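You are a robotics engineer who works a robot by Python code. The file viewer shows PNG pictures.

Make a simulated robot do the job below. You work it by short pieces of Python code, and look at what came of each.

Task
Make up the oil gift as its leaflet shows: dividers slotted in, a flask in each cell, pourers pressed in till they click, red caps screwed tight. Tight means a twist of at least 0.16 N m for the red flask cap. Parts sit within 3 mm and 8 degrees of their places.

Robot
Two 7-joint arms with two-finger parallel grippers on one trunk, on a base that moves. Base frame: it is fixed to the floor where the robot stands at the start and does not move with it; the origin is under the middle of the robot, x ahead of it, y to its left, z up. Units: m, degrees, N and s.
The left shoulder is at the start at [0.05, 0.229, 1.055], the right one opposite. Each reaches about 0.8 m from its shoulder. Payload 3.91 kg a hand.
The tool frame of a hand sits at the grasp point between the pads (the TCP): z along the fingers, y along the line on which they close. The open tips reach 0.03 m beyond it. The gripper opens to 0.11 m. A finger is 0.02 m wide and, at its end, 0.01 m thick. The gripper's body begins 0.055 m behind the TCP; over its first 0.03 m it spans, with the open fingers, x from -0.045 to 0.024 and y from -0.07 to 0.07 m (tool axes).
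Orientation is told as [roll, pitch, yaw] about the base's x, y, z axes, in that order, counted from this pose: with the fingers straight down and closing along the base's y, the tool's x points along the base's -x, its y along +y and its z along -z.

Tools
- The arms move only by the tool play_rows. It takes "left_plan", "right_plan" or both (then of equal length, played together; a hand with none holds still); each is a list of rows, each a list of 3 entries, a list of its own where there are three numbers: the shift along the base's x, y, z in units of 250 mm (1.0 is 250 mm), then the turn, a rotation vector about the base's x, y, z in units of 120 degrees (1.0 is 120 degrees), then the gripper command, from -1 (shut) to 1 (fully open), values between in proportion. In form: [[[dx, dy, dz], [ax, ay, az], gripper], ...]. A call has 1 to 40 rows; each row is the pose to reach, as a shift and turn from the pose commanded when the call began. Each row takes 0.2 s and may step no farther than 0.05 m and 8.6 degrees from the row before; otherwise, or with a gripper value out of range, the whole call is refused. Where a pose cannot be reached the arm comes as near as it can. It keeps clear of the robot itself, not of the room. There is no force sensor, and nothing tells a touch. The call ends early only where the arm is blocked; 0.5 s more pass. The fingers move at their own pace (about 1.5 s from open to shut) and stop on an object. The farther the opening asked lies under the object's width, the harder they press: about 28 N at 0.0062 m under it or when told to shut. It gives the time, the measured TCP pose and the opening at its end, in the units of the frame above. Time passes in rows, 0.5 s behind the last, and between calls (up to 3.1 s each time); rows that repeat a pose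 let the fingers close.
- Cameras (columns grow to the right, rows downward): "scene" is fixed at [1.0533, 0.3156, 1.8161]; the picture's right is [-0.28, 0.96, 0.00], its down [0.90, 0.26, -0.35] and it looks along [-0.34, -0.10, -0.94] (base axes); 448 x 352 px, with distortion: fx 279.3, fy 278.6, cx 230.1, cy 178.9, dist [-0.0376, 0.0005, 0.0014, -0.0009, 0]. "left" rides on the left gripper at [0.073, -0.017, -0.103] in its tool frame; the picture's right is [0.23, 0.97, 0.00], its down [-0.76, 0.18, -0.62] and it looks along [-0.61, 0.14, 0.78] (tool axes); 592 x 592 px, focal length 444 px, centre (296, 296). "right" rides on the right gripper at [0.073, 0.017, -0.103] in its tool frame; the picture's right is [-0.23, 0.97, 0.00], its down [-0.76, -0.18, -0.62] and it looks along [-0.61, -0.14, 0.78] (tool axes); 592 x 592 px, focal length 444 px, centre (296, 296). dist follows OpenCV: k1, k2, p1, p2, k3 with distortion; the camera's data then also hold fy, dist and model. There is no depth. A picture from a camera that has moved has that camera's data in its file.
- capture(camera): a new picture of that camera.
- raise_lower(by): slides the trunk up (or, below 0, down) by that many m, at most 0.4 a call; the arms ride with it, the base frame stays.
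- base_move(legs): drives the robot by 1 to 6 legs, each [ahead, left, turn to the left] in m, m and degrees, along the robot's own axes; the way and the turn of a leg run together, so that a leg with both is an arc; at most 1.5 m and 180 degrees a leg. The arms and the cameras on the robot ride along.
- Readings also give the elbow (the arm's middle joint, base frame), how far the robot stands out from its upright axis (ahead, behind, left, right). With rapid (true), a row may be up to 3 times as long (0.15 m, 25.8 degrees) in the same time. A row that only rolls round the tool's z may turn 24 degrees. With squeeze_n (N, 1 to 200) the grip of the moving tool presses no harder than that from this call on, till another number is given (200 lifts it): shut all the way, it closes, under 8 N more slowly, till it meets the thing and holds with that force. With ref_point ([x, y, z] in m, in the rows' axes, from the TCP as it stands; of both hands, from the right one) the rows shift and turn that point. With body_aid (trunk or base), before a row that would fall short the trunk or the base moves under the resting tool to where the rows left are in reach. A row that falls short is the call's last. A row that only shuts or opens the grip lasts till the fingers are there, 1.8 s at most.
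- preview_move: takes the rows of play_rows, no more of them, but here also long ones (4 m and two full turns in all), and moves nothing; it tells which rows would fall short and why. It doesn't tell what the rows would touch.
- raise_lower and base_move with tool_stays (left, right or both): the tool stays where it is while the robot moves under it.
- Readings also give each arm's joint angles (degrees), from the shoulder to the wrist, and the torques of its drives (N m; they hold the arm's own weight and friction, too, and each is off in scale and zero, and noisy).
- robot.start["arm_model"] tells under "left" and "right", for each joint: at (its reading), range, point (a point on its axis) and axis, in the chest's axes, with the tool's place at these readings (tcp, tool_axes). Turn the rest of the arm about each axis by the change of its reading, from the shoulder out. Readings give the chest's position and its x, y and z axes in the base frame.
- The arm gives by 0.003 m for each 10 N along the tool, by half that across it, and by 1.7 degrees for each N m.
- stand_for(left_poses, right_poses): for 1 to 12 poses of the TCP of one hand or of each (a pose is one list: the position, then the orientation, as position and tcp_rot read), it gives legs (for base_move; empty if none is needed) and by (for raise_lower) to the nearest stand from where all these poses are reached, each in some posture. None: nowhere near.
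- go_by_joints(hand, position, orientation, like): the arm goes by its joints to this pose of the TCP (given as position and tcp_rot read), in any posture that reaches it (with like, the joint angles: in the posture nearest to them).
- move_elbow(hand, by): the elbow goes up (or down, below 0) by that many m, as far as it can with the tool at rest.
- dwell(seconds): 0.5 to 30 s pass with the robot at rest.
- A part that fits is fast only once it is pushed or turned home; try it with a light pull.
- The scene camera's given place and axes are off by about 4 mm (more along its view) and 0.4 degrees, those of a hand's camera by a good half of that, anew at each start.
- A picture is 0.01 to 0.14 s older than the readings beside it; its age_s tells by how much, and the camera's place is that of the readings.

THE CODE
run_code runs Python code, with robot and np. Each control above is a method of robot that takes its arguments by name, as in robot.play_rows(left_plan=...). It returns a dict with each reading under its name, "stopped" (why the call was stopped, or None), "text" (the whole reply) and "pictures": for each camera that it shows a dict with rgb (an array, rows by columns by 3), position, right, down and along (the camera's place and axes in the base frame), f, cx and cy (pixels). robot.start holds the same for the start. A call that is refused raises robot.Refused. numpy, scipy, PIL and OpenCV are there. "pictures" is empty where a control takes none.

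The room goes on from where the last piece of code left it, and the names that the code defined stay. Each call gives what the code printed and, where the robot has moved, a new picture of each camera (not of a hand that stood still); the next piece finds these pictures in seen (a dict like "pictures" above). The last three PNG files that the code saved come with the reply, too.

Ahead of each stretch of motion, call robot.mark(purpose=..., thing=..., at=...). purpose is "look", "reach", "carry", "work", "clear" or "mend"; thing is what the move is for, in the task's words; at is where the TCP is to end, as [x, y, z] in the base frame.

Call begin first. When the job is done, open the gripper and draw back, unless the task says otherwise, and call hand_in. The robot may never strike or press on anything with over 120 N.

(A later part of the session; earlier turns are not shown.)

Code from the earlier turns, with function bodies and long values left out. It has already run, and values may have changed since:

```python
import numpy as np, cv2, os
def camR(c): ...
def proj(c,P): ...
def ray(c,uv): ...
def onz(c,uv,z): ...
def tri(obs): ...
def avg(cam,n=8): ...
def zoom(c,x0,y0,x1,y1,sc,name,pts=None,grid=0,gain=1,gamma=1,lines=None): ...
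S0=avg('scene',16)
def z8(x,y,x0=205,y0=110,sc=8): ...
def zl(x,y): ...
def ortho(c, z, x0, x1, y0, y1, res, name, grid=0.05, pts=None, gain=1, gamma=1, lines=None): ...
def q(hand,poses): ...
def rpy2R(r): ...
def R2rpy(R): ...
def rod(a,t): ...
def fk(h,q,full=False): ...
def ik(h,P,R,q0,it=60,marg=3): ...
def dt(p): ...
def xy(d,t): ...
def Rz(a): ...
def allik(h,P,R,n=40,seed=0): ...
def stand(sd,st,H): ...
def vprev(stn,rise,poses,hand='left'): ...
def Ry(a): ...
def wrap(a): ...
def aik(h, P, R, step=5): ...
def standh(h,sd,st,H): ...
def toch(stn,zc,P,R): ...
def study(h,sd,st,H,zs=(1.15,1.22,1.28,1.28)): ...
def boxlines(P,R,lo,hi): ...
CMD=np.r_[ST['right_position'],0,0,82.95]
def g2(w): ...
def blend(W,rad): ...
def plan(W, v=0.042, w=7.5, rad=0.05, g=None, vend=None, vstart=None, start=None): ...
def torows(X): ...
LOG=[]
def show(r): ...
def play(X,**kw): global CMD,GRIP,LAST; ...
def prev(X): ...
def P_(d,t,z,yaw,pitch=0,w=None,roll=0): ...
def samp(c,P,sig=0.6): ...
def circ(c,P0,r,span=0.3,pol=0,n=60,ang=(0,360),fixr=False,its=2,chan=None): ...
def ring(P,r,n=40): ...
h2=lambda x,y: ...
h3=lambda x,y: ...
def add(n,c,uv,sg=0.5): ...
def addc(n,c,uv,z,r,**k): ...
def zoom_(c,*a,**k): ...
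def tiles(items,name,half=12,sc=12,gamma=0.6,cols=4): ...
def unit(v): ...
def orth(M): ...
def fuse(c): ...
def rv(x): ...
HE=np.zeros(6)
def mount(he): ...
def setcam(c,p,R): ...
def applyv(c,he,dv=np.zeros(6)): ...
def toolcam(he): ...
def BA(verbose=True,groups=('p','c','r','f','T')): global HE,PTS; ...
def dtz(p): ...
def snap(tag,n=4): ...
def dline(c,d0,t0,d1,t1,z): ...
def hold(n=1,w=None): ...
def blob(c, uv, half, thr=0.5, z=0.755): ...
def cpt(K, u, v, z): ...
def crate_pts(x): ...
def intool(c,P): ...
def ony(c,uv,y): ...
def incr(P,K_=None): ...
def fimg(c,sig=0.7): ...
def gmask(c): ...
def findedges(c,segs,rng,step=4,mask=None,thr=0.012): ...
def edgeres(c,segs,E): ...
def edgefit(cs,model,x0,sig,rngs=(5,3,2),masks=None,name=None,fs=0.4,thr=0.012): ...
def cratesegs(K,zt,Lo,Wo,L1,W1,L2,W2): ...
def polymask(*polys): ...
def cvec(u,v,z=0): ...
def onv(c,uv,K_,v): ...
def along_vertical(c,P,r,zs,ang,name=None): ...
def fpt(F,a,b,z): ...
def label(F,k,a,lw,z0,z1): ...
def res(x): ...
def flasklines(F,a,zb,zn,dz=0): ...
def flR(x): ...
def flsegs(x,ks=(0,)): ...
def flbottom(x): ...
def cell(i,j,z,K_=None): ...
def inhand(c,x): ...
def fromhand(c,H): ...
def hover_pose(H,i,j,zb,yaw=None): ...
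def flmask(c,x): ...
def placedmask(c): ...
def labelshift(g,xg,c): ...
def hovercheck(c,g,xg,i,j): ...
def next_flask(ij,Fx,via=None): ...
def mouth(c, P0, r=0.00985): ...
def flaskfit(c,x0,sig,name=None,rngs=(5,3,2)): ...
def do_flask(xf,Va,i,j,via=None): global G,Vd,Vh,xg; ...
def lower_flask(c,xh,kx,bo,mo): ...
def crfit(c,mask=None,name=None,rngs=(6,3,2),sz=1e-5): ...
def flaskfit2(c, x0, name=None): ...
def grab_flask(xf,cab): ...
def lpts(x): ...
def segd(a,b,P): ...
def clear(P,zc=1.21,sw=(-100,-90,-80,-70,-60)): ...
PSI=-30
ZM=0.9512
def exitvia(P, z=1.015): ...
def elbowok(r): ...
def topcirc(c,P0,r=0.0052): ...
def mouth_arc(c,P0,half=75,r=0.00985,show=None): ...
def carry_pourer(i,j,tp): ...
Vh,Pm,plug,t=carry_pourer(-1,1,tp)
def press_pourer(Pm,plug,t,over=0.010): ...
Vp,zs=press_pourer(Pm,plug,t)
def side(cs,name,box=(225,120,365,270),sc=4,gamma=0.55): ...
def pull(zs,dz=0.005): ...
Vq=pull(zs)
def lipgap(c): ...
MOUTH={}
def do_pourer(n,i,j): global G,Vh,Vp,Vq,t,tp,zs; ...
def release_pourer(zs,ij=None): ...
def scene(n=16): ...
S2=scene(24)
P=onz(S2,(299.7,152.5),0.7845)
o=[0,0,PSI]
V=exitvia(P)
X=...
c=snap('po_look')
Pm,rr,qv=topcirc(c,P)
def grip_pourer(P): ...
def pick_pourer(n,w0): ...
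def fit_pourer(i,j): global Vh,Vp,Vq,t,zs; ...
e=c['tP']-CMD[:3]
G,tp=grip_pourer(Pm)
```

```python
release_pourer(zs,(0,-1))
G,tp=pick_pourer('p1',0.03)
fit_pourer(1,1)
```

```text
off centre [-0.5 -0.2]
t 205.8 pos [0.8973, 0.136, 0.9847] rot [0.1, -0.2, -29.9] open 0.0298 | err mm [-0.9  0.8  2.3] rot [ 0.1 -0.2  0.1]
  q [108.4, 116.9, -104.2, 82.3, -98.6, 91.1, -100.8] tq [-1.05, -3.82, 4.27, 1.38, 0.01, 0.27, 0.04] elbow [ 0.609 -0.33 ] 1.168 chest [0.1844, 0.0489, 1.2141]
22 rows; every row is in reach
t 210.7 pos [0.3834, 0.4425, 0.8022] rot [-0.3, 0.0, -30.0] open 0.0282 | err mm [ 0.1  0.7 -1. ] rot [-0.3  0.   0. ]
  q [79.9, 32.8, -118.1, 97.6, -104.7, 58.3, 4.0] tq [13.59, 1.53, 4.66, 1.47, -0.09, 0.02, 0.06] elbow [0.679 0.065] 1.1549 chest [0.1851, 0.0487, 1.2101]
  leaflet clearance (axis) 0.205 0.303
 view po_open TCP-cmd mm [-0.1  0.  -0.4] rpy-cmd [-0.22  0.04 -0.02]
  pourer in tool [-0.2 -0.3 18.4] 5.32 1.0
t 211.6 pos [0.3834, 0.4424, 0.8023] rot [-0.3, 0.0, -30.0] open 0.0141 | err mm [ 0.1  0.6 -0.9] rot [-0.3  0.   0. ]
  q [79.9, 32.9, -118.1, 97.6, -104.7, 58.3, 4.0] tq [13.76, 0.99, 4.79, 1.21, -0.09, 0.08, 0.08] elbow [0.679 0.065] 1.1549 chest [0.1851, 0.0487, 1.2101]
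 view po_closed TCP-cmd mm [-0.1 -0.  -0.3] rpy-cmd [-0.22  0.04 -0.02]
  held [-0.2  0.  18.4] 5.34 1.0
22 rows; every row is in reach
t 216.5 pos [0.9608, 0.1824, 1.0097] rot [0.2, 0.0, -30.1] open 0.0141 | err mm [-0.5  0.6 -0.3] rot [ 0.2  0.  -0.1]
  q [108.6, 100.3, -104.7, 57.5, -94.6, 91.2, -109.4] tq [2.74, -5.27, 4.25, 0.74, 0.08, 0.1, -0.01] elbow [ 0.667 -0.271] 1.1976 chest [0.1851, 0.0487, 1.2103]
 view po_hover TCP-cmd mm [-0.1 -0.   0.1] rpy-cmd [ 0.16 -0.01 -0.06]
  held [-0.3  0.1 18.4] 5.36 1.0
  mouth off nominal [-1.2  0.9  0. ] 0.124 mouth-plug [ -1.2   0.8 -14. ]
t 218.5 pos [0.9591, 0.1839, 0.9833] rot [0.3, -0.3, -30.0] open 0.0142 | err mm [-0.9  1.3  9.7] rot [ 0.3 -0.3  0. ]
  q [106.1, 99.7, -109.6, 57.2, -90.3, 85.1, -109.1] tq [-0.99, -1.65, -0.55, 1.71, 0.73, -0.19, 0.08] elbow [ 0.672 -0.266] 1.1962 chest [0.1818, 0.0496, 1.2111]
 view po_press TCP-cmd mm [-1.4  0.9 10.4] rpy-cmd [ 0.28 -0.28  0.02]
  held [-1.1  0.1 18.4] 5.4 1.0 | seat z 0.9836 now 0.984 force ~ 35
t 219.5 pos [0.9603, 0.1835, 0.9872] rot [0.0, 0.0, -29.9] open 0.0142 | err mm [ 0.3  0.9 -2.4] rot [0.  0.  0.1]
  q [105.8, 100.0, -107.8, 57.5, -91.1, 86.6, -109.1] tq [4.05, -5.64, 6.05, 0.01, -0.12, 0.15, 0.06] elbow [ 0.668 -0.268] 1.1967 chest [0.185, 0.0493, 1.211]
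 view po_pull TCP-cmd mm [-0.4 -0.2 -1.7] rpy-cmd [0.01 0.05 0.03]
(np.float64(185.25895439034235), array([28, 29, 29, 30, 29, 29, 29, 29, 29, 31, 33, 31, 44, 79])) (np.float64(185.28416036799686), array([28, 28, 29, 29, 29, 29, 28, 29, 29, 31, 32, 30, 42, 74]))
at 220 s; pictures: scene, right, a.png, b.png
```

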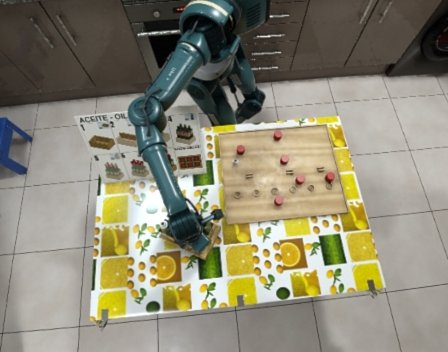

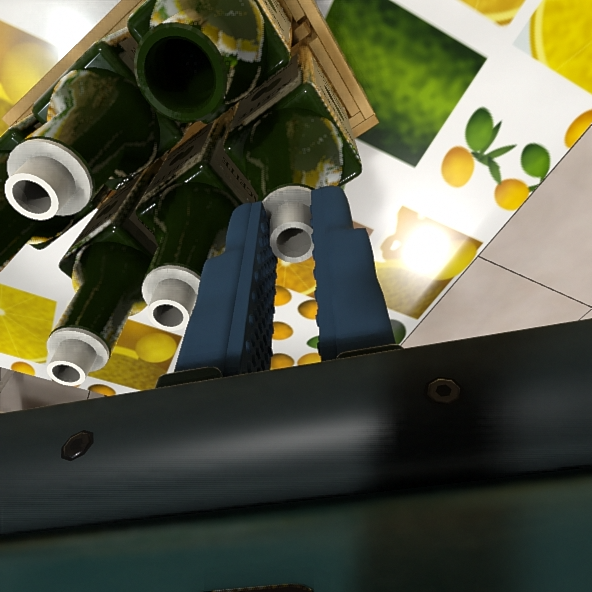

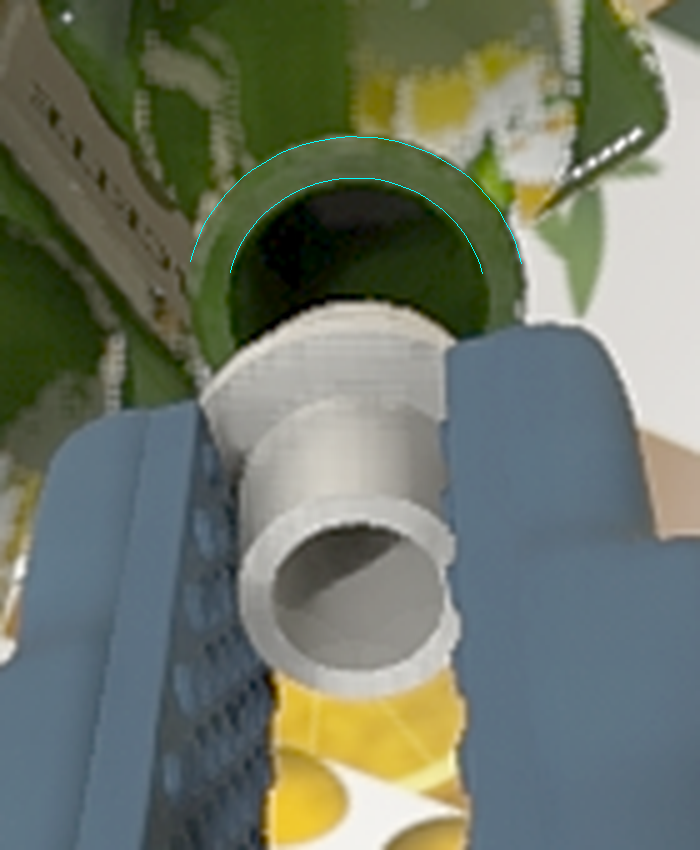

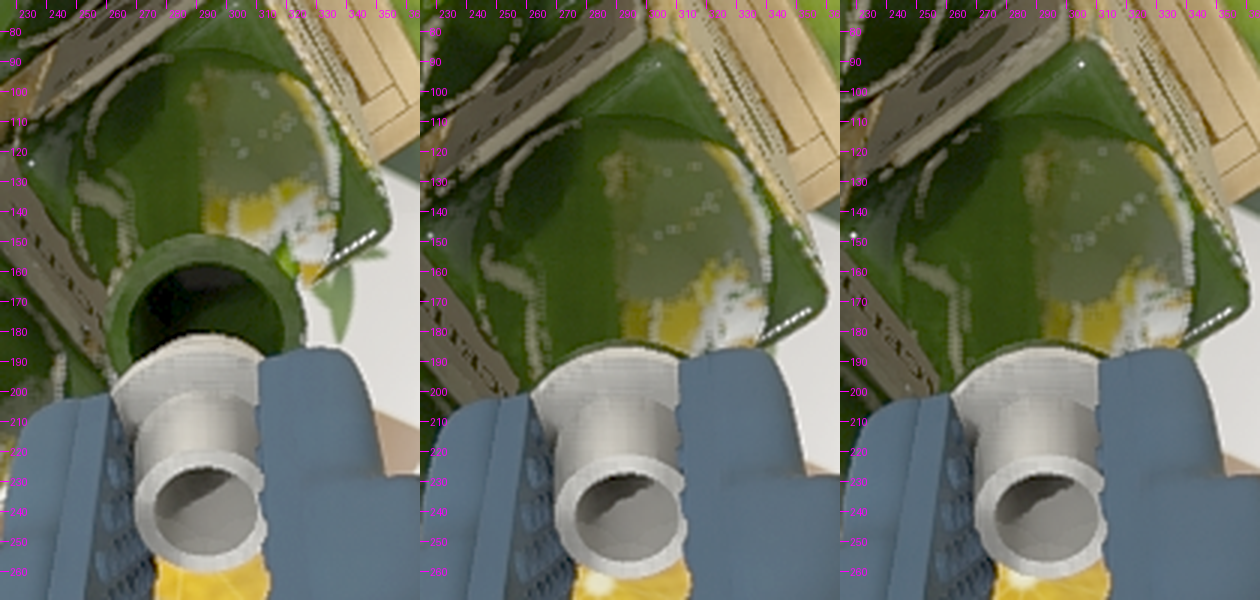

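```python
release_pourer(zs,(1,1))
G,tp=pick_pourer('p4',0.03);Gp4=G
fit_pourer(1,-1)
```

```text
off centre [-1.4  0.8]
t 220.6 pos [0.9621, 0.1831, 0.9838] rot [0.3, 0.0, -29.9] open 0.0303 | err mm [1.  1.  1.7] rot [0.3 0.  0.1]
  q [105.4, 99.7, -108.7, 56.9, -90.2, 85.5, -109.5] tq [1.61, -3.29, 3.7, 0.64, 0.02, 0.36, 0.01] elbow [ 0.669 -0.268] 1.1936 chest [0.1849, 0.0496, 1.2105]
16 rows; every row is in reach
t 224.2 pos [0.5992, 0.2118, 0.8022] rot [0.1, -0.1, -30.0] open 0.0286 | err mm [ 0.7 -0.7 -1. ] rot [ 0.1 -0.1  0. ]
  q [83.9, 92.0, -136.9, 124.9, -127.2, 48.9, -19.8] tq [3.05, 1.52, 2.75, 3.01, -0.18, 0.03, 0.09] elbow [ 0.687 -0.24 ] 1.1985 chest [0.1856, 0.0494, 1.2124]
  leaflet clearance (axis) 0.189 0.146
 view po_open TCP-cmd mm [-0.3 -0.7 -0.2] rpy-cmd [ 0.04 -0.11 -0.01]
  pourer in tool [ 0.3  0.4 18.6] 5.38 1.0
t 225.5 pos [0.5992, 0.2118, 0.8022] rot [0.1, -0.1, -30.0] open 0.0144 | err mm [ 0.7 -0.7 -1. ] rot [ 0.1 -0.1  0. ]
  q [83.9, 92.0, -137.0, 124.9, -127.2, 48.9, -19.8] tq [3.45, 1.58, 3.05, 2.9, -0.1, 0.14, 0.01] elbow [ 0.687 -0.24 ] 1.1985 chest [0.1856, 0.0493, 1.2124]
 view po_closed TCP-cmd mm [-0.3 -0.8 -0.2] rpy-cmd [ 0.04 -0.11 -0.  ]
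  held [-0.3  0.1 18.6] 5.43 1.0
15 rows; every row is in reach
t 228.8 pos [0.9073, 0.191, 1.0088] rot [0.1, -0.1, -30.0] open 0.0144 | err mm [ 0.9  0.7 -1.2] rot [ 0.1 -0.1  0. ]
  q [85.2, 106.9, -89.9, 76.8, -87.7, 85.9, -97.2] tq [1.97, 2.31, 5.6, 0.68, -0.06, 0.09, 0.08] elbow [ 0.645 -0.301] 1.2169 chest [0.1857, 0.0493, 1.2127]
 view po_hover TCP-cmd mm [ 0.5  0.8 -1.1] rpy-cmd [ 0.05 -0.05  0.01]
  held [-0.4  0.1 18.6] 5.4 1.0
  mouth off nominal [0.5 0.  0. ] 0.123 mouth-plug [ -0.2  -0.8 -12.6]
t 230.8 pos [0.9062, 0.1896, 0.9839] rot [0.5, -0.4, -30.3] open 0.0144 | err mm [-0.   0.1 10.1] rot [ 0.5 -0.4 -0.3]
  q [84.5, 106.6, -94.0, 76.6, -86.5, 80.8, -97.1] tq [-2.6, 0.56, -1.16, 2.09, 0.76, 0.09, 0.07] elbow [ 0.648 -0.295] 1.2165 chest [0.1816, 0.0488, 1.2113]
 view po_press TCP-cmd mm [-0.3  0.3 10.7] rpy-cmd [ 0.58 -0.41 -0.2 ]
  held [-0.5  0.1 18.6] 5.4 0.9666666666666667 | seat z 0.9838 now 0.9845 force ~ 36
t 231.9 pos [0.9063, 0.1891, 0.9878] rot [0.0, 0.0, -30.0] open 0.0144 | err mm [ 0.1 -0.4 -2. ] rot [0. 0. 0.]
  q [84.2, 106.8, -92.7, 76.9, -86.5, 82.3, -97.3] tq [2.15, 2.66, 7.2, -0.49, -0.11, 0.19, 0.02] elbow [ 0.645 -0.299] 1.2186 chest [0.185, 0.0505, 1.2112]
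 view po_pull TCP-cmd mm [-0.5 -1.  -1.5] rpy-cmd [ 0.05 -0.05 -0.02]
(np.float64(183.47533845011583), array([41, 42, 42, 42, 42, 43, 43, 43, 39, 32, 41, 72, 80, 79])) (np.float64(183.54609794415663), array([40, 41, 42, 43, 43, 44, 43, 44, 39, 32, 40, 71, 81, 80]))
at 232 s; pictures: scene, right, a.png, b.png
```

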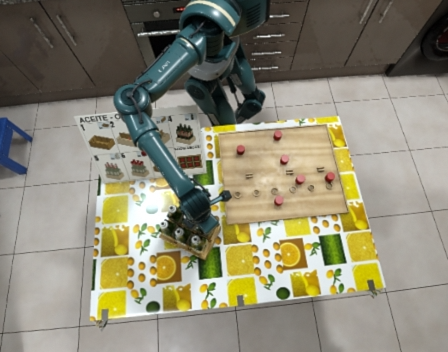

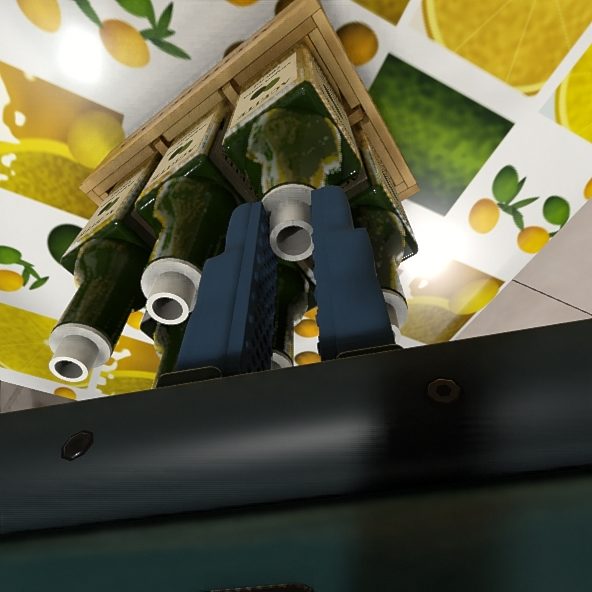

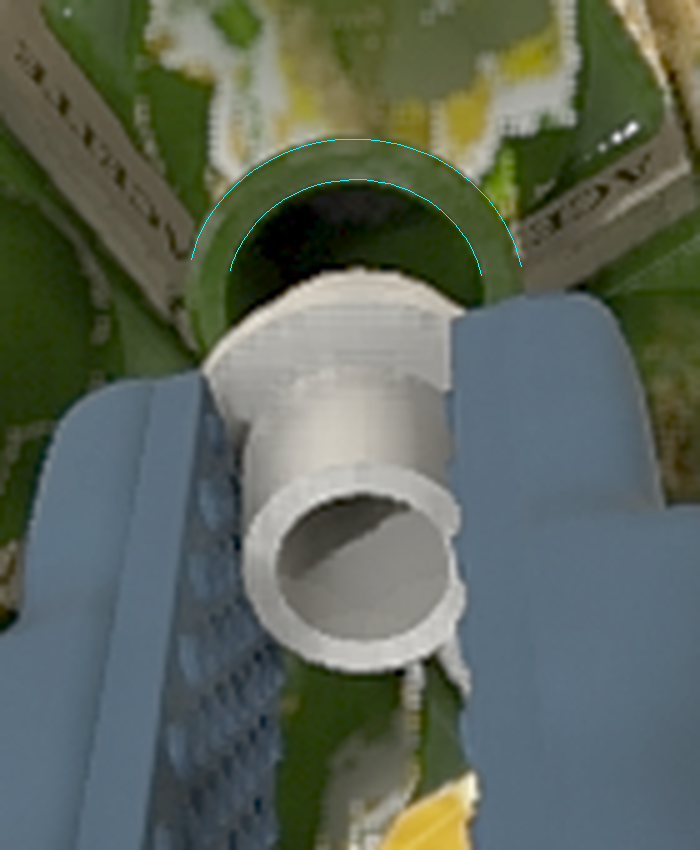

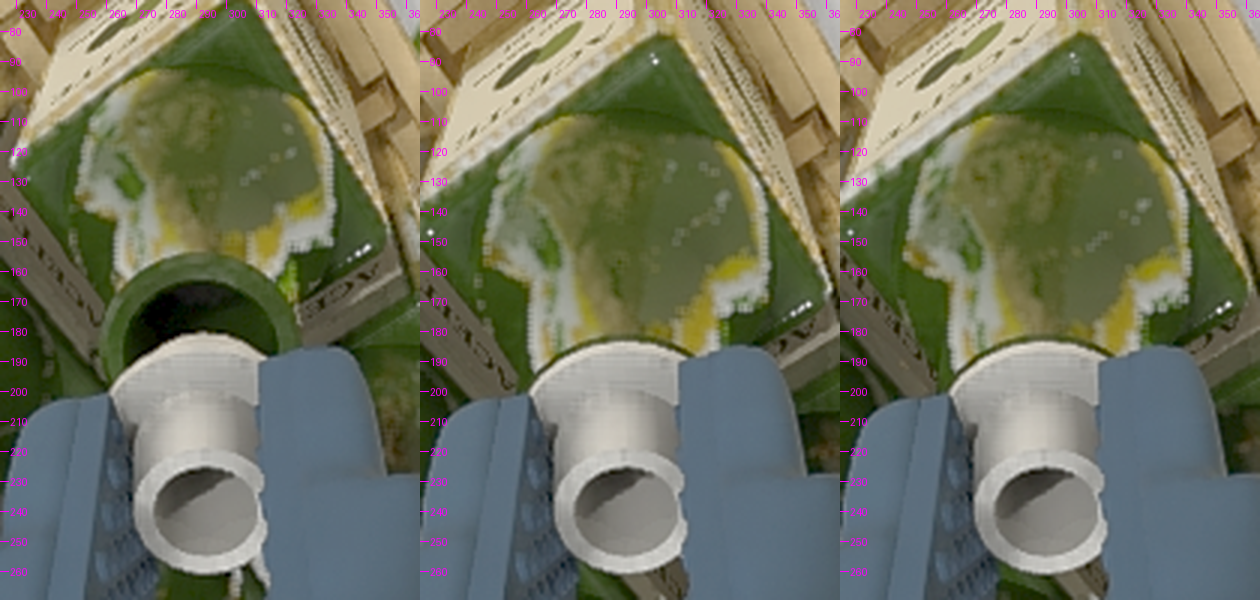

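```python
release_pourer(zs,(1,-1))
PSI0={(-1,1):17,(-1,-1):27,(0,1):21,(0,-1):31,(1,1):23,(1,-1):35}
def capcirc(c,P0,span=0.2):
    P,rr,qv=circ(c,P0,0.0156,span=span,its=3,n=90);return P,rr,qv
def capfit(c,P0,rng=0.004):
    # top rim of a cap between the fingers: near and far arcs, known radius
    az=np.degrees(np.arctan2(*(c['position']-P0)[[1,0]]))
    a=np.radians(az+np.r_[np.linspace(-60,60,40),180+np.linspace(-45,45,30)]);U=np.c_[np.cos(a),np.sin(a),0*a]
    g=np.arange(-rng,rng+1e-5,.0001);DX,DY=np.meshgrid(g,g);C=P0+np.c_[DX.ravel(),DY.ravel(),0*DX.ravel()]
    best=None
    for r in (0.0153,0.0155,0.0157):
        I=lambda rr:samp(c,C[:,None,:]+U[None]*rr)
        sc=np.clip(np.linalg.norm(I(r+.0003)-I(r-.0003),axis=2),0,.15).mean(1)
        if best is None or sc.max()>best[2]: best=(C[sc.argmax()],r,float(sc.max()))
    return best
def pick_cap(n,psi,w0=0.03):
    P=PTS[n];robot.mark(purpose='reach',thing='red cap',at=[float(P[0]),float(P[1]),0.799])
    V=exitvia(P,1.025);y0=CMD[5];f=lambda u:[0,0,y0+(psi-y0)*u]
    X=plan([np.r_[CMD[:2],1.03,CMD[3:5],y0+(psi-y0)*0.03,w0],np.r_[V,f(0.4),0.048],np.r_[P[:2],0.86,f(0.96),0.048],np.r_[P[:2],0.7995,f(1),0.048]],rad=[0.025,0.06,0.035],w=8.2,vstart=0.008,vend=0.006);prev(X)
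    r=play(X);elbowok(r);c=snap('cap_open');Pm,rr,qv=capfit(c,P);t=intool(c,Pm);print('  cap in tool',(t*1000).round(1),rr,qv)
    assert abs(t[0])<0.004 and abs(t[1])<0.004
    A=np.r_[CMD,0.040];A[:3]+=c['tR']@[t[0],t[1],0]*(np.hypot(*t[:2])>0.001)
    Z=A.copy();Z[6]=0
    play(([A] if np.hypot(*t[:2])>0.001 else [])+[Z]*3);g=snap('cap_closed');Pm,rr,qv=capfit(g,g['tP']+g['tR']@[0,0,t[2]]);t=intool(g,Pm);print('  held',(t*1000).round(1),rr,qv)
    return g,t
def flange_arc(c,P0,half=60,show=None):
    az=np.degrees(np.arctan2(*(c['position']-P0)[[1,0]]));r=0.0125
    a=np.radians(az+np.linspace(-half,half,40));U=np.c_[np.cos(a),np.sin(a),0*a]
    g=np.arange(-.0035,.00351,.0001);DX,DY=np.meshgrid(g,g);C=P0+np.c_[DX.ravel(),DY.ravel(),0*DX.ravel()]
    I=lambda rr:samp(c,C[:,None,:]+U[None]*rr)
    sc=np.clip((I(r-.0003)-I(r+.0003))[:,:,2],-.1,.4).mean(1);P=C[sc.argmax()]
    if show:
        u,v=proj(c,P)[0].astype(int);zoom(c,u-80,v-50,u+80,v+140,5,show,gamma=0.6,lines=[proj(c,P+U*r),proj(c,ring(c['tP']+c['tR']@tc_,0.0155))])
    return P,float(sc.max())
def carry_cap(i,j):
    M=np.r_[MOUTH[i,j][:2],ZM+0.0015];psi=PSI0[i,j];o=[0,0,psi];T=M-rpy2R(o)@[tc_[0],tc_[1],0];T[2]=ZM+0.014+0.015+0.033+tc_[2]
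    robot.mark(purpose='carry',thing='red cap',at=[float(T[0]),float(T[1]),0.98])
    V=exitvia(CMD[:2],1.04);y0=CMD[5];f=lambda u:[0,0,y0+(psi-y0)*u]
    X=plan([np.r_[CMD[:2],0.86,f(0.05)],np.r_[V,f(0.7)],np.r_[T[:2],1.04,f(1)],np.r_[T,o]],rad=[0.035,0.06,0.015],w=8.2,vstart=0.008,vend=0.005);prev(X);play(X)
    c=snap('cap_hover');assert c['open']>0.027
    Pp,rr,qv=capfit(c,c['tP']+c['tR']@tc_);t=intool(c,Pp);print('  held',(t*1000).round(1),rr,qv)
    Pm,sc=flange_arc(c,M,show='a.png');bot=c['tP']+c['tR']@(t+[0,0,0.033]);print('  neck off expected',((Pm-M)*1000).round(1),round(sc,3),'neck-cap',((Pm-bot)*1000).round(1))
    return c,Pm,bot,t
G,tc_=pick_cap('c6',0)
zoom(G,200,130,390,340,5,'b.png',grid=10,gamma=0.8,lines=[proj(G,ring(G['tP']+G['tR']@tc_+[0,0,dz],0.0155)) for dz in (0,-0.033)])
assert 0.028<G['open']<0.034
Vh,Pm,bot,t=carry_cap(-1,1)
```

```text
off centre [-0.  -0.9]
t 233.0 pos [0.9077, 0.191, 0.9835] rot [0.2, -0.2, -30.0] open 0.0299 | err mm [1.5 1.5 1.2] rot [ 0.2 -0.2  0. ]
  q [83.9, 106.5, -93.4, 76.5, -86.1, 81.2, -97.3] tq [0.92, 3.49, 4.33, 0.35, -0.01, 0.34, 0.06] elbow [ 0.645 -0.295] 1.217 chest [0.1859, 0.0493, 1.2107]
15 rows; every row is in reach
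t 236.4 pos [0.7106, 0.4189, 0.7977] rot [-0.1, 0.1, -0.2] open 0.0473 | err mm [ 0.9  1.4 -1.8] rot [-0.1  0.1 -0.2]
  q [67.6, 65.9, -102.1, 75.5, -91.1, 56.3, -85.9] tq [10.4, 5.33, 4.39, 0.4, -0.18, 0.05, 0.08] elbow [ 0.718 -0.108] 1.1518 chest [0.185, 0.0494, 1.2145]
  leaflet clearance (axis) 0.18 0.248
 view cap_open TCP-cmd mm [ 0.6  0.8 -1.1] rpy-cmd [-0.11  0.05 -0.2 ]
  cap in tool [-2.8 -0.8  7.7] 0.0155 0.11120643084473461
t 237.5 pos [0.7126, 0.417, 0.7988] rot [-0.1, 0.1, -0.2] open 0.0317 | err mm [ 0.1  0.3 -0.7] rot [-0.1  0.1 -0.2]
  q [67.7, 66.2, -102.0, 75.4, -91.0, 56.4, -86.4] tq [10.55, 5.11, 4.55, 0.14, -0.04, 0.1, 0.0] elbow [ 0.717 -0.109] 1.157 chest [0.185, 0.0493, 1.2145]
 view cap_closed TCP-cmd mm [ 0.1  0.5 -0.2] rpy-cmd [-0.09  0.02 -0.17]
  held [-0.4  0.3  7.7] 0.0153 0.11281424061277734
18 rows; every row is in reach
t 241.5 pos [0.9435, 0.0738, 1.0191] rot [0.0, 0.2, 16.8] open 0.0317 | err mm [ 1.   1.9 -1.8] rot [ 0.   0.2 -0.2]
  q [88.8, 116.8, -90.1, 69.0, -89.0, 89.3, -161.5] tq [-1.31, 0.85, 5.34, -0.12, -0.03, 0.1, 0.08] elbow [ 0.605 -0.337] 1.2129 chest [0.186, 0.0504, 1.2119]
 view cap_hover TCP-cmd mm [ 0.4  1.  -0.8] rpy-cmd [ 0.07  0.18 -0.27]
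  held [-0.4  0.3  7.7] 0.0153 0.138574539451476
  neck off expected [0.8 0.5 0. ] 0.303 neck-cap [  0.5  -0.5 -26.7]
at 242 s; pictures: scene, right, b.png, a.png
```

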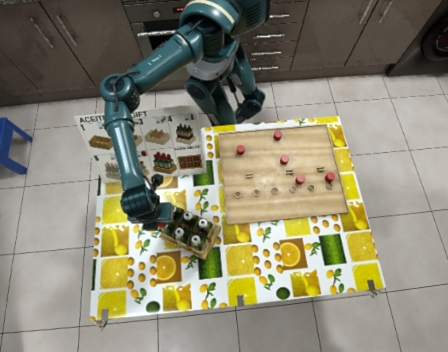

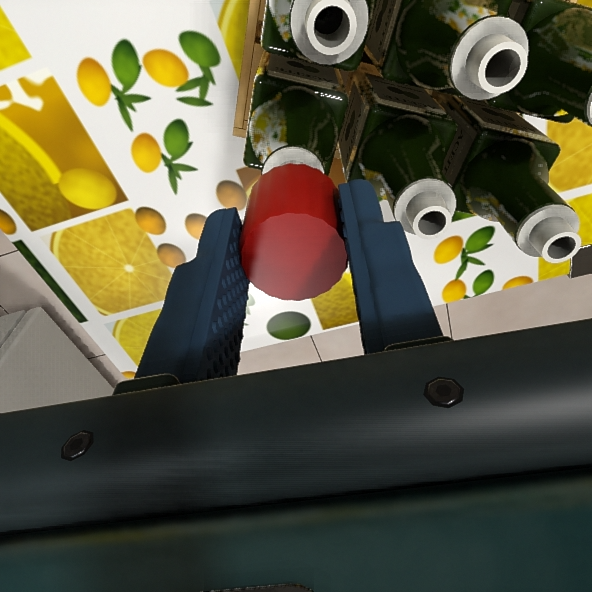

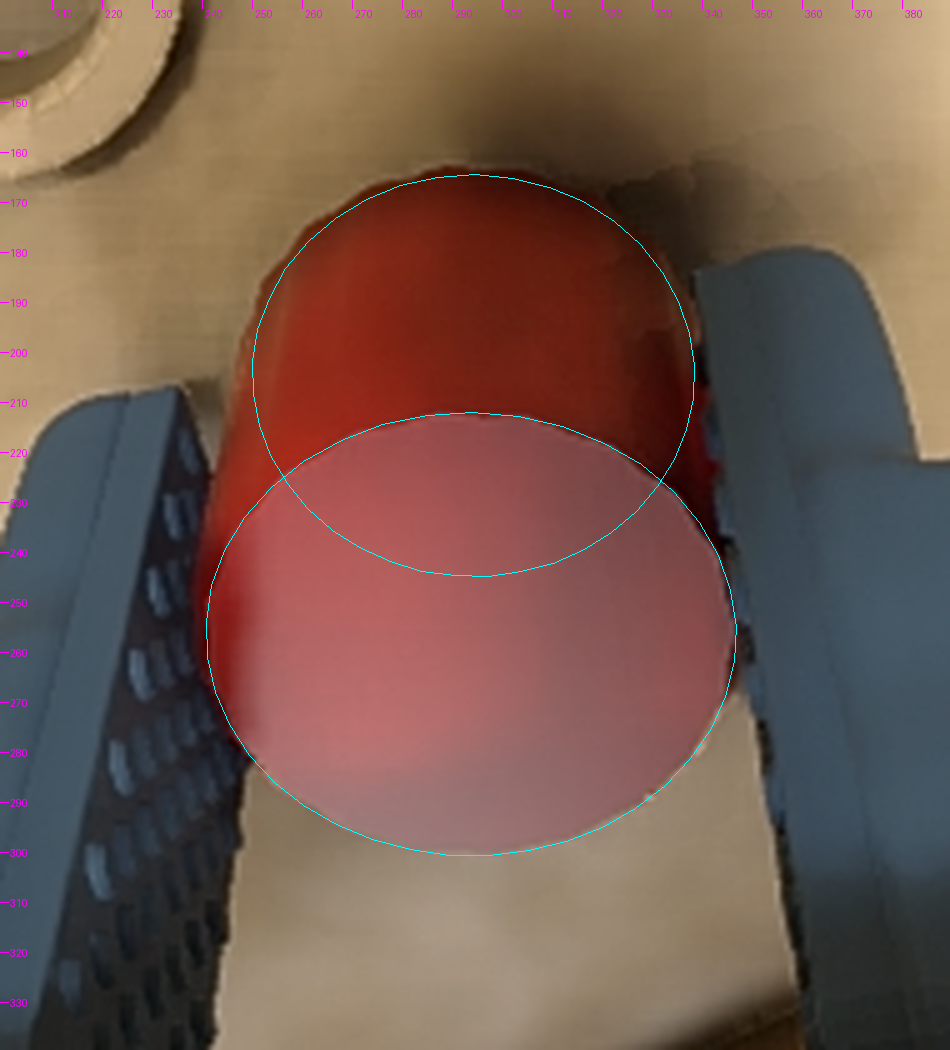

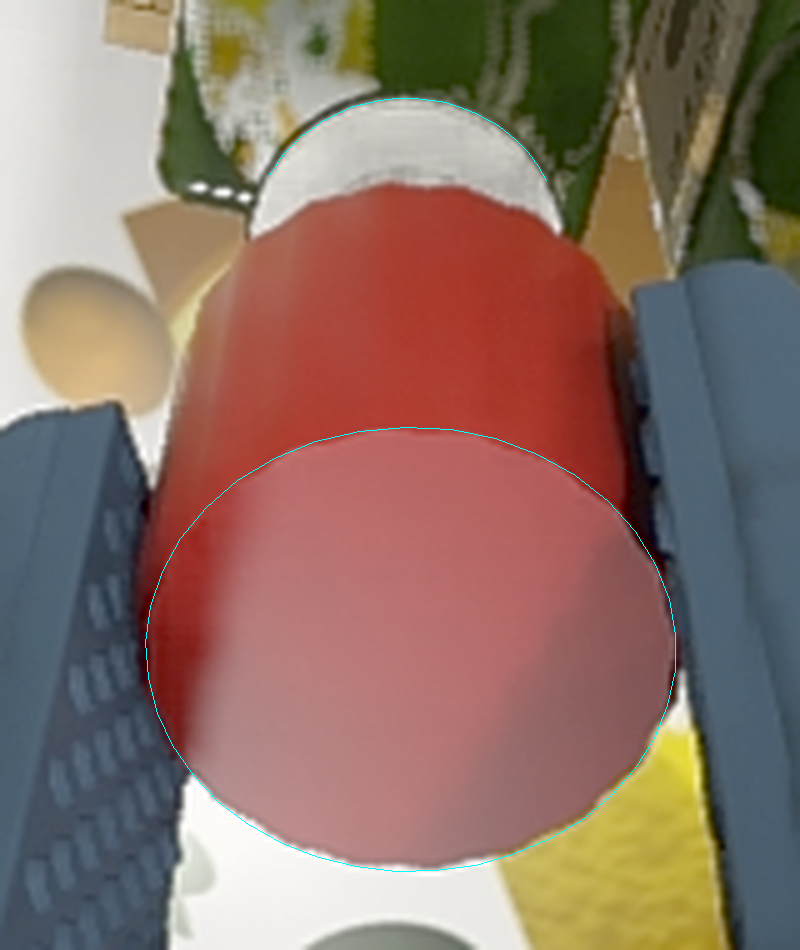

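```python
def seton(Vh,Pm,t,z):
    bot=Vh['tP']+Vh['tR']@[t[0],0,t[2]+0.033]
    A=CMD.copy();A[:2]+=(Pm-bot)[:2];A[2]-=0.012;B=A.copy();B[2]=z
    play(plan([A,B],v=0.008,rad=0.002,vstart=0.004,vend=0.002));c=snap('cap_on')
    Pp,rr,qv=capfit(c,c['tP']+c['tR']@t);t2=intool(c,Pp);print('  held',(t2*1000).round(1),'cap top z',round(Pp[2],4),'force ~',round((c['tP'][2]-CMD[2])/0.0003))
    return c
Vs=seton(Vh,Pm,t,0.979)
side([Vh,Vs],'a.png',box=(215,70,375,320),sc=4)
```

```text
t 243.3 pos [0.9432, 0.0712, 0.9843] rot [-0.1, 0.1, 17.1] open 0.0317 | err mm [ 0.3 -0.6  5.3] rot [-0.1  0.1  0.1]
  q [91.7, 116.3, -98.3, 68.4, -88.3, 83.5, -162.1] tq [-2.33, 0.14, 1.66, 1.42, 0.53, -0.08, -0.02] elbow [ 0.606 -0.336] 1.2043 chest [0.1829, 0.0506, 1.2126]
 view cap_on TCP-cmd mm [-0.2 -0.4  5.1] rpy-cmd [-0.15 -0.05  0.1 ]
  held [-0.4  0.4  7.7] cap top z 0.9763 force ~ 17
at 243 s; pictures: scene, right, a.png
```

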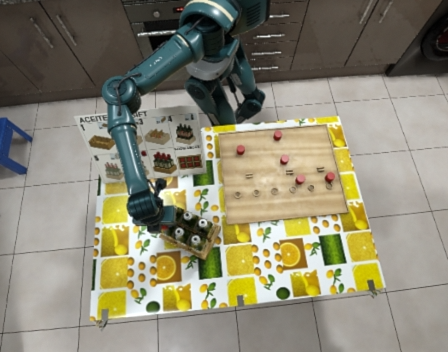

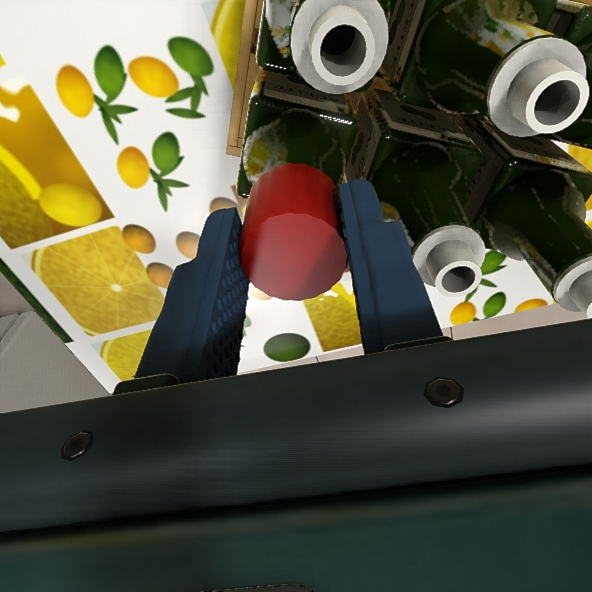

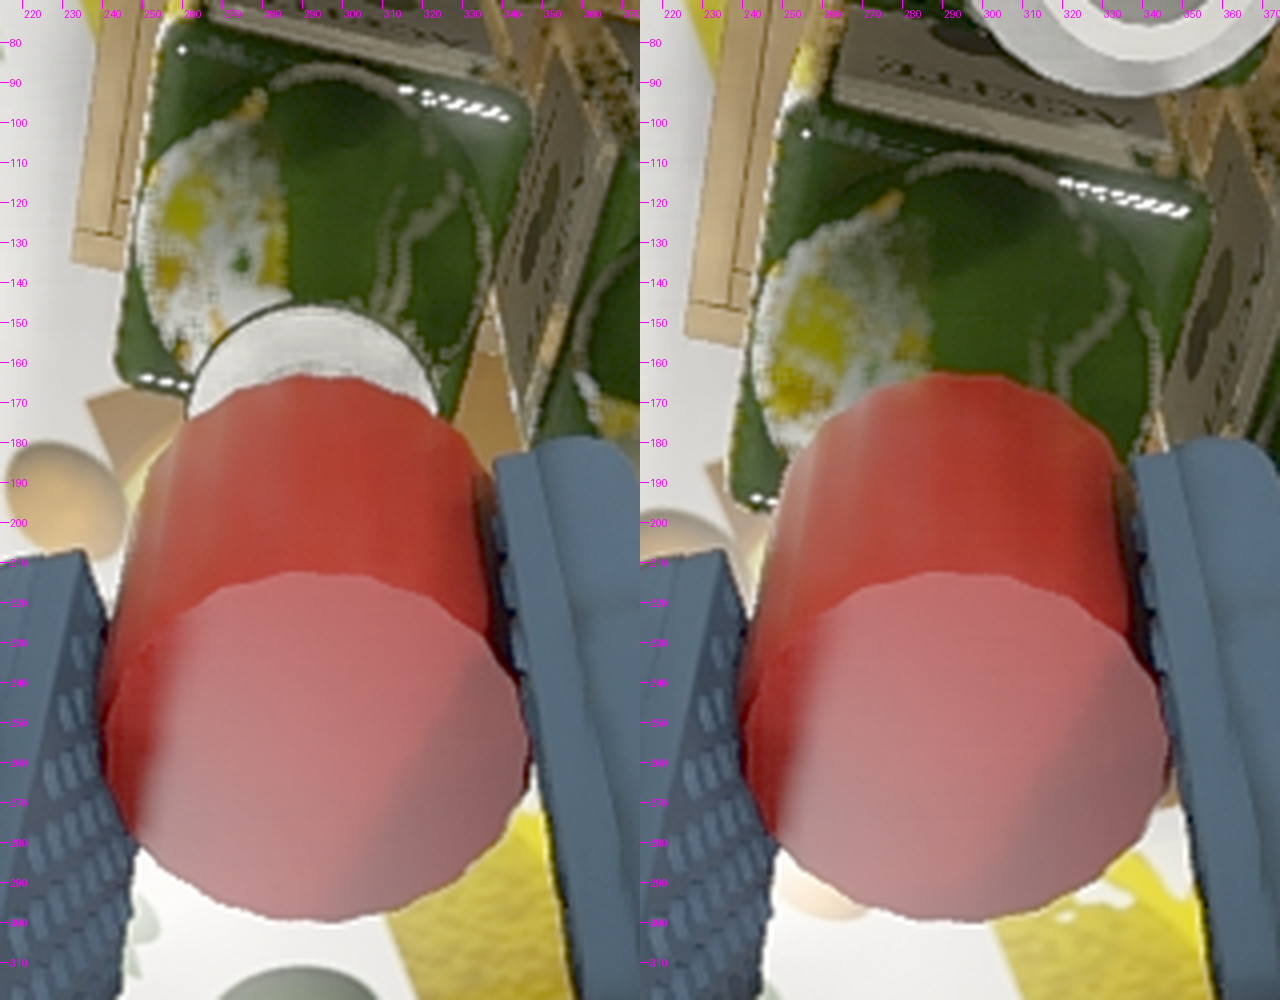

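```python
def turn(deg,z,t,step=16,first=8,last=8,**kw):
    n0=CMD.copy();ax=n0[:2]+(rpy2R(n0[3:])@[t[0],0,0])[:2]
    d=[];rem=deg
    while rem>1e-6:
        s_=min(step,first+len(d)*6,max(last,rem*0.5),rem);d.append(s_);rem-=s_
    a=np.cumsum(d);X=[]
    for k in a:
        y=n0[5]-k;X.append(np.r_[ax-(rpy2R([0,0,y])@[t[0],0,0])[:2],n0[2]+(z-n0[2])*k/deg,0,0,y,0])
    r=play(X,**kw);c=snap('cap_turn');Pp,rr,qv=capfit(c,c['tP']+c['tR']@t)
    print('  cap in hand',(intool(c,Pp)*1000).round(1),'top z',round(c['tP'][2]-t[2],4),'force ~',round((c['tP'][2]-CMD[2])/0.0003),'j7',c['q'][6],'tq7',c['tq'][6],'lag',round(float(wrap(R2rpy(c['tR'])[2]-CMD[5])),2))
    return c
robot.mark(purpose='work',thing='red cap',at=[float(CMD[0]),float(CMD[1]),0.98])
T1=turn(180,0.9795,t,squeeze_n=22)
side([Vs,T1],'a.png',box=(215,70,375,320),sc=4)
```

```text
t 246.5 pos [0.9433, 0.0724, 0.982] rot [0.1, 0.4, -162.8] open 0.0317 | err mm [-0.4  0.4  2.5] rot [0.1 0.4 0.2]
  q [88.4, 116.2, -97.4, 68.7, -86.4, 81.8, 18.0] tq [-2.01, 0.95, 3.05, 0.71, 0.18, 0.08, 0.13] elbow [ 0.606 -0.336] 1.2129 chest [0.1838, 0.0501, 1.2098]
 view cap_turn TCP-cmd mm [-0.4  0.6  3.1] rpy-cmd [0.16 0.37 0.19]
  cap in hand [-0.5  0.3  7.7] top z 0.9749 force ~ 10 j7 18.0 tq7 0.13 lag 0.19
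at 246 s; pictures: scene, right, a.png
```

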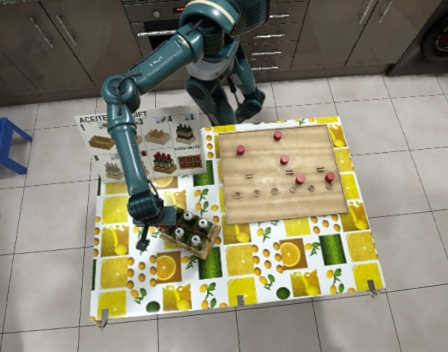

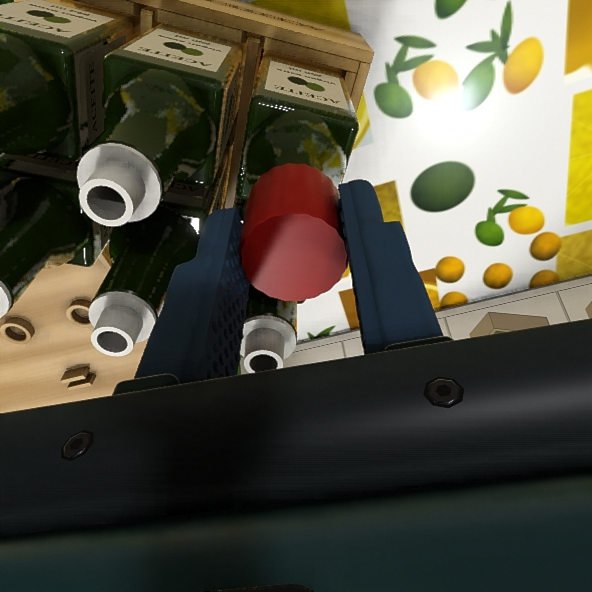

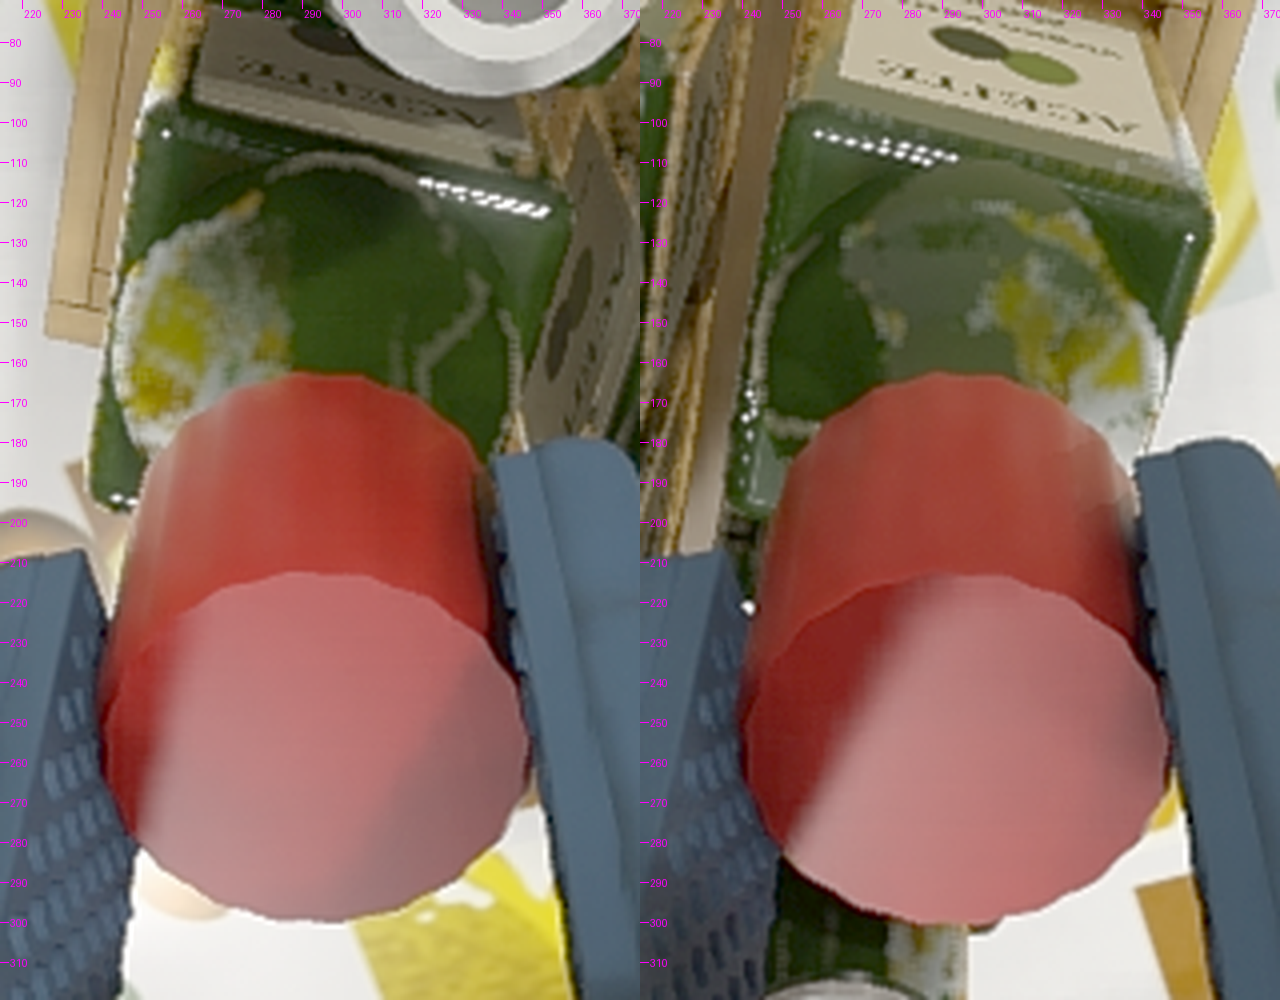

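```python
T2=turn(90,0.979,t)
side([T1,T2],'a.png',box=(215,70,375,320),sc=4)
print(np.round(np.mean([r['right_joint torques'][6] for _,r in LOG[:-4]]),3),np.round(np.std([r['right_joint torques'][6] for _,r in LOG[:-4]]),3))
```

```text
t 248.3 pos [0.9435, 0.0704, 0.9811] rot [-0.1, 0.2, 107.3] open 0.0317 | err mm [ 0.1 -1.1  2.1] rot [-0.1  0.2  0.3]
  q [87.8, 116.1, -98.0, 68.3, -85.6, 81.1, 107.6] tq [-2.51, 0.22, 3.36, 1.01, 0.31, 0.28, 0.08] elbow [ 0.609 -0.334] 1.2139 chest [0.1836, 0.05, 1.2145]
 view cap_turn TCP-cmd mm [-0.2 -0.7  2.8] rpy-cmd [-0.07  0.18  0.25]
  cap in hand [-0.5  0.4  7.7] top z 0.9741 force ~ 9 j7 107.6 tq7 0.08 lag 0.25
0.039 0.038
at 248 s; pictures: scene, right, a.png
```

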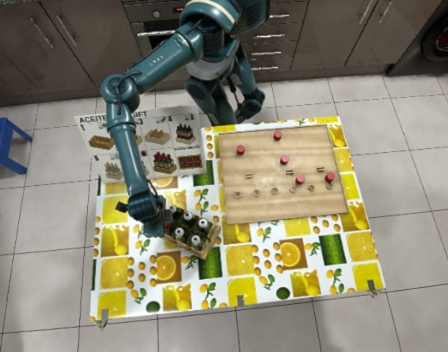

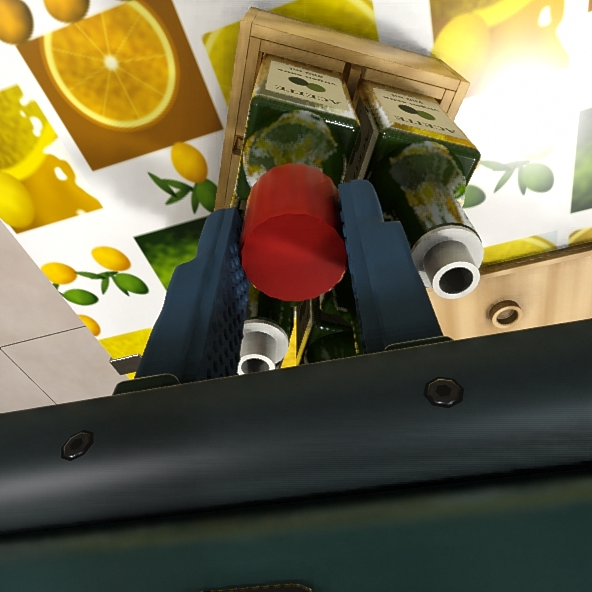

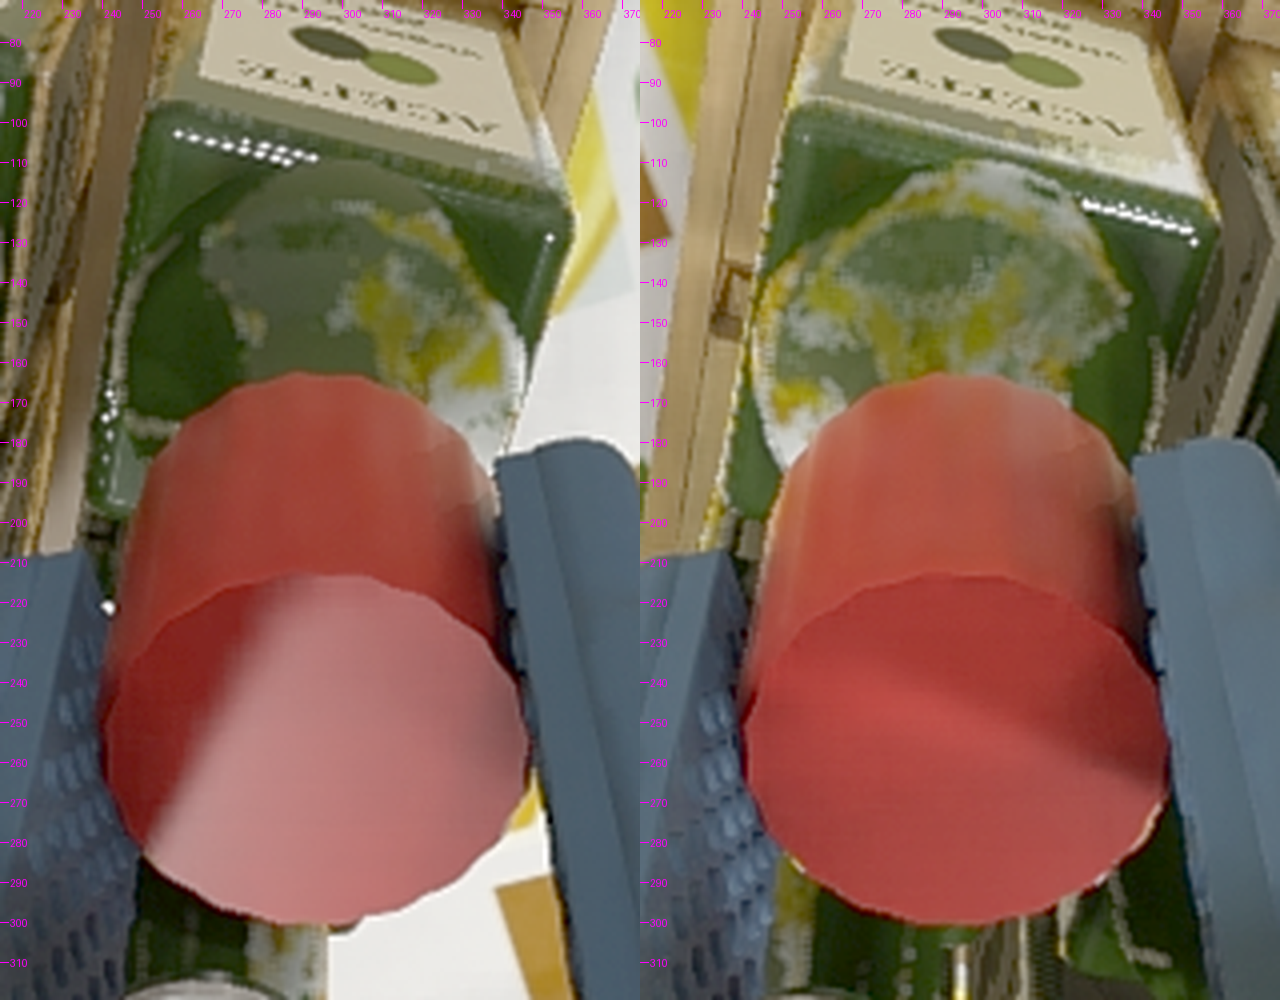

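```python
T3=turn(60,0.9787,t)
side([T2,T3],'a.png',box=(215,70,375,320),sc=4)
```

```text
t 249.8 pos [0.9428, 0.0701, 0.9813] rot [-0.2, 0.0, 47.2] open 0.0317 | err mm [-0.2 -1.5  2.6] rot [-0.2  0.   0.2]
  q [86.6, 116.1, -97.3, 68.6, -84.9, 80.8, 167.9] tq [-2.12, 0.29, 3.74, 0.02, 0.17, -0.11, 0.13] elbow [ 0.606 -0.333] 1.2137 chest [0.1834, 0.0493, 1.2119]
 view cap_turn TCP-cmd mm [-0.7 -0.5  3.1] rpy-cmd [-0.17 -0.06  0.1 ]
  cap in hand [-0.5  0.2  7.7] top z 0.9741 force ~ 10 j7 167.9 tq7 0.13 lag 0.1
at 250 s; pictures: scene, right, a.png
```

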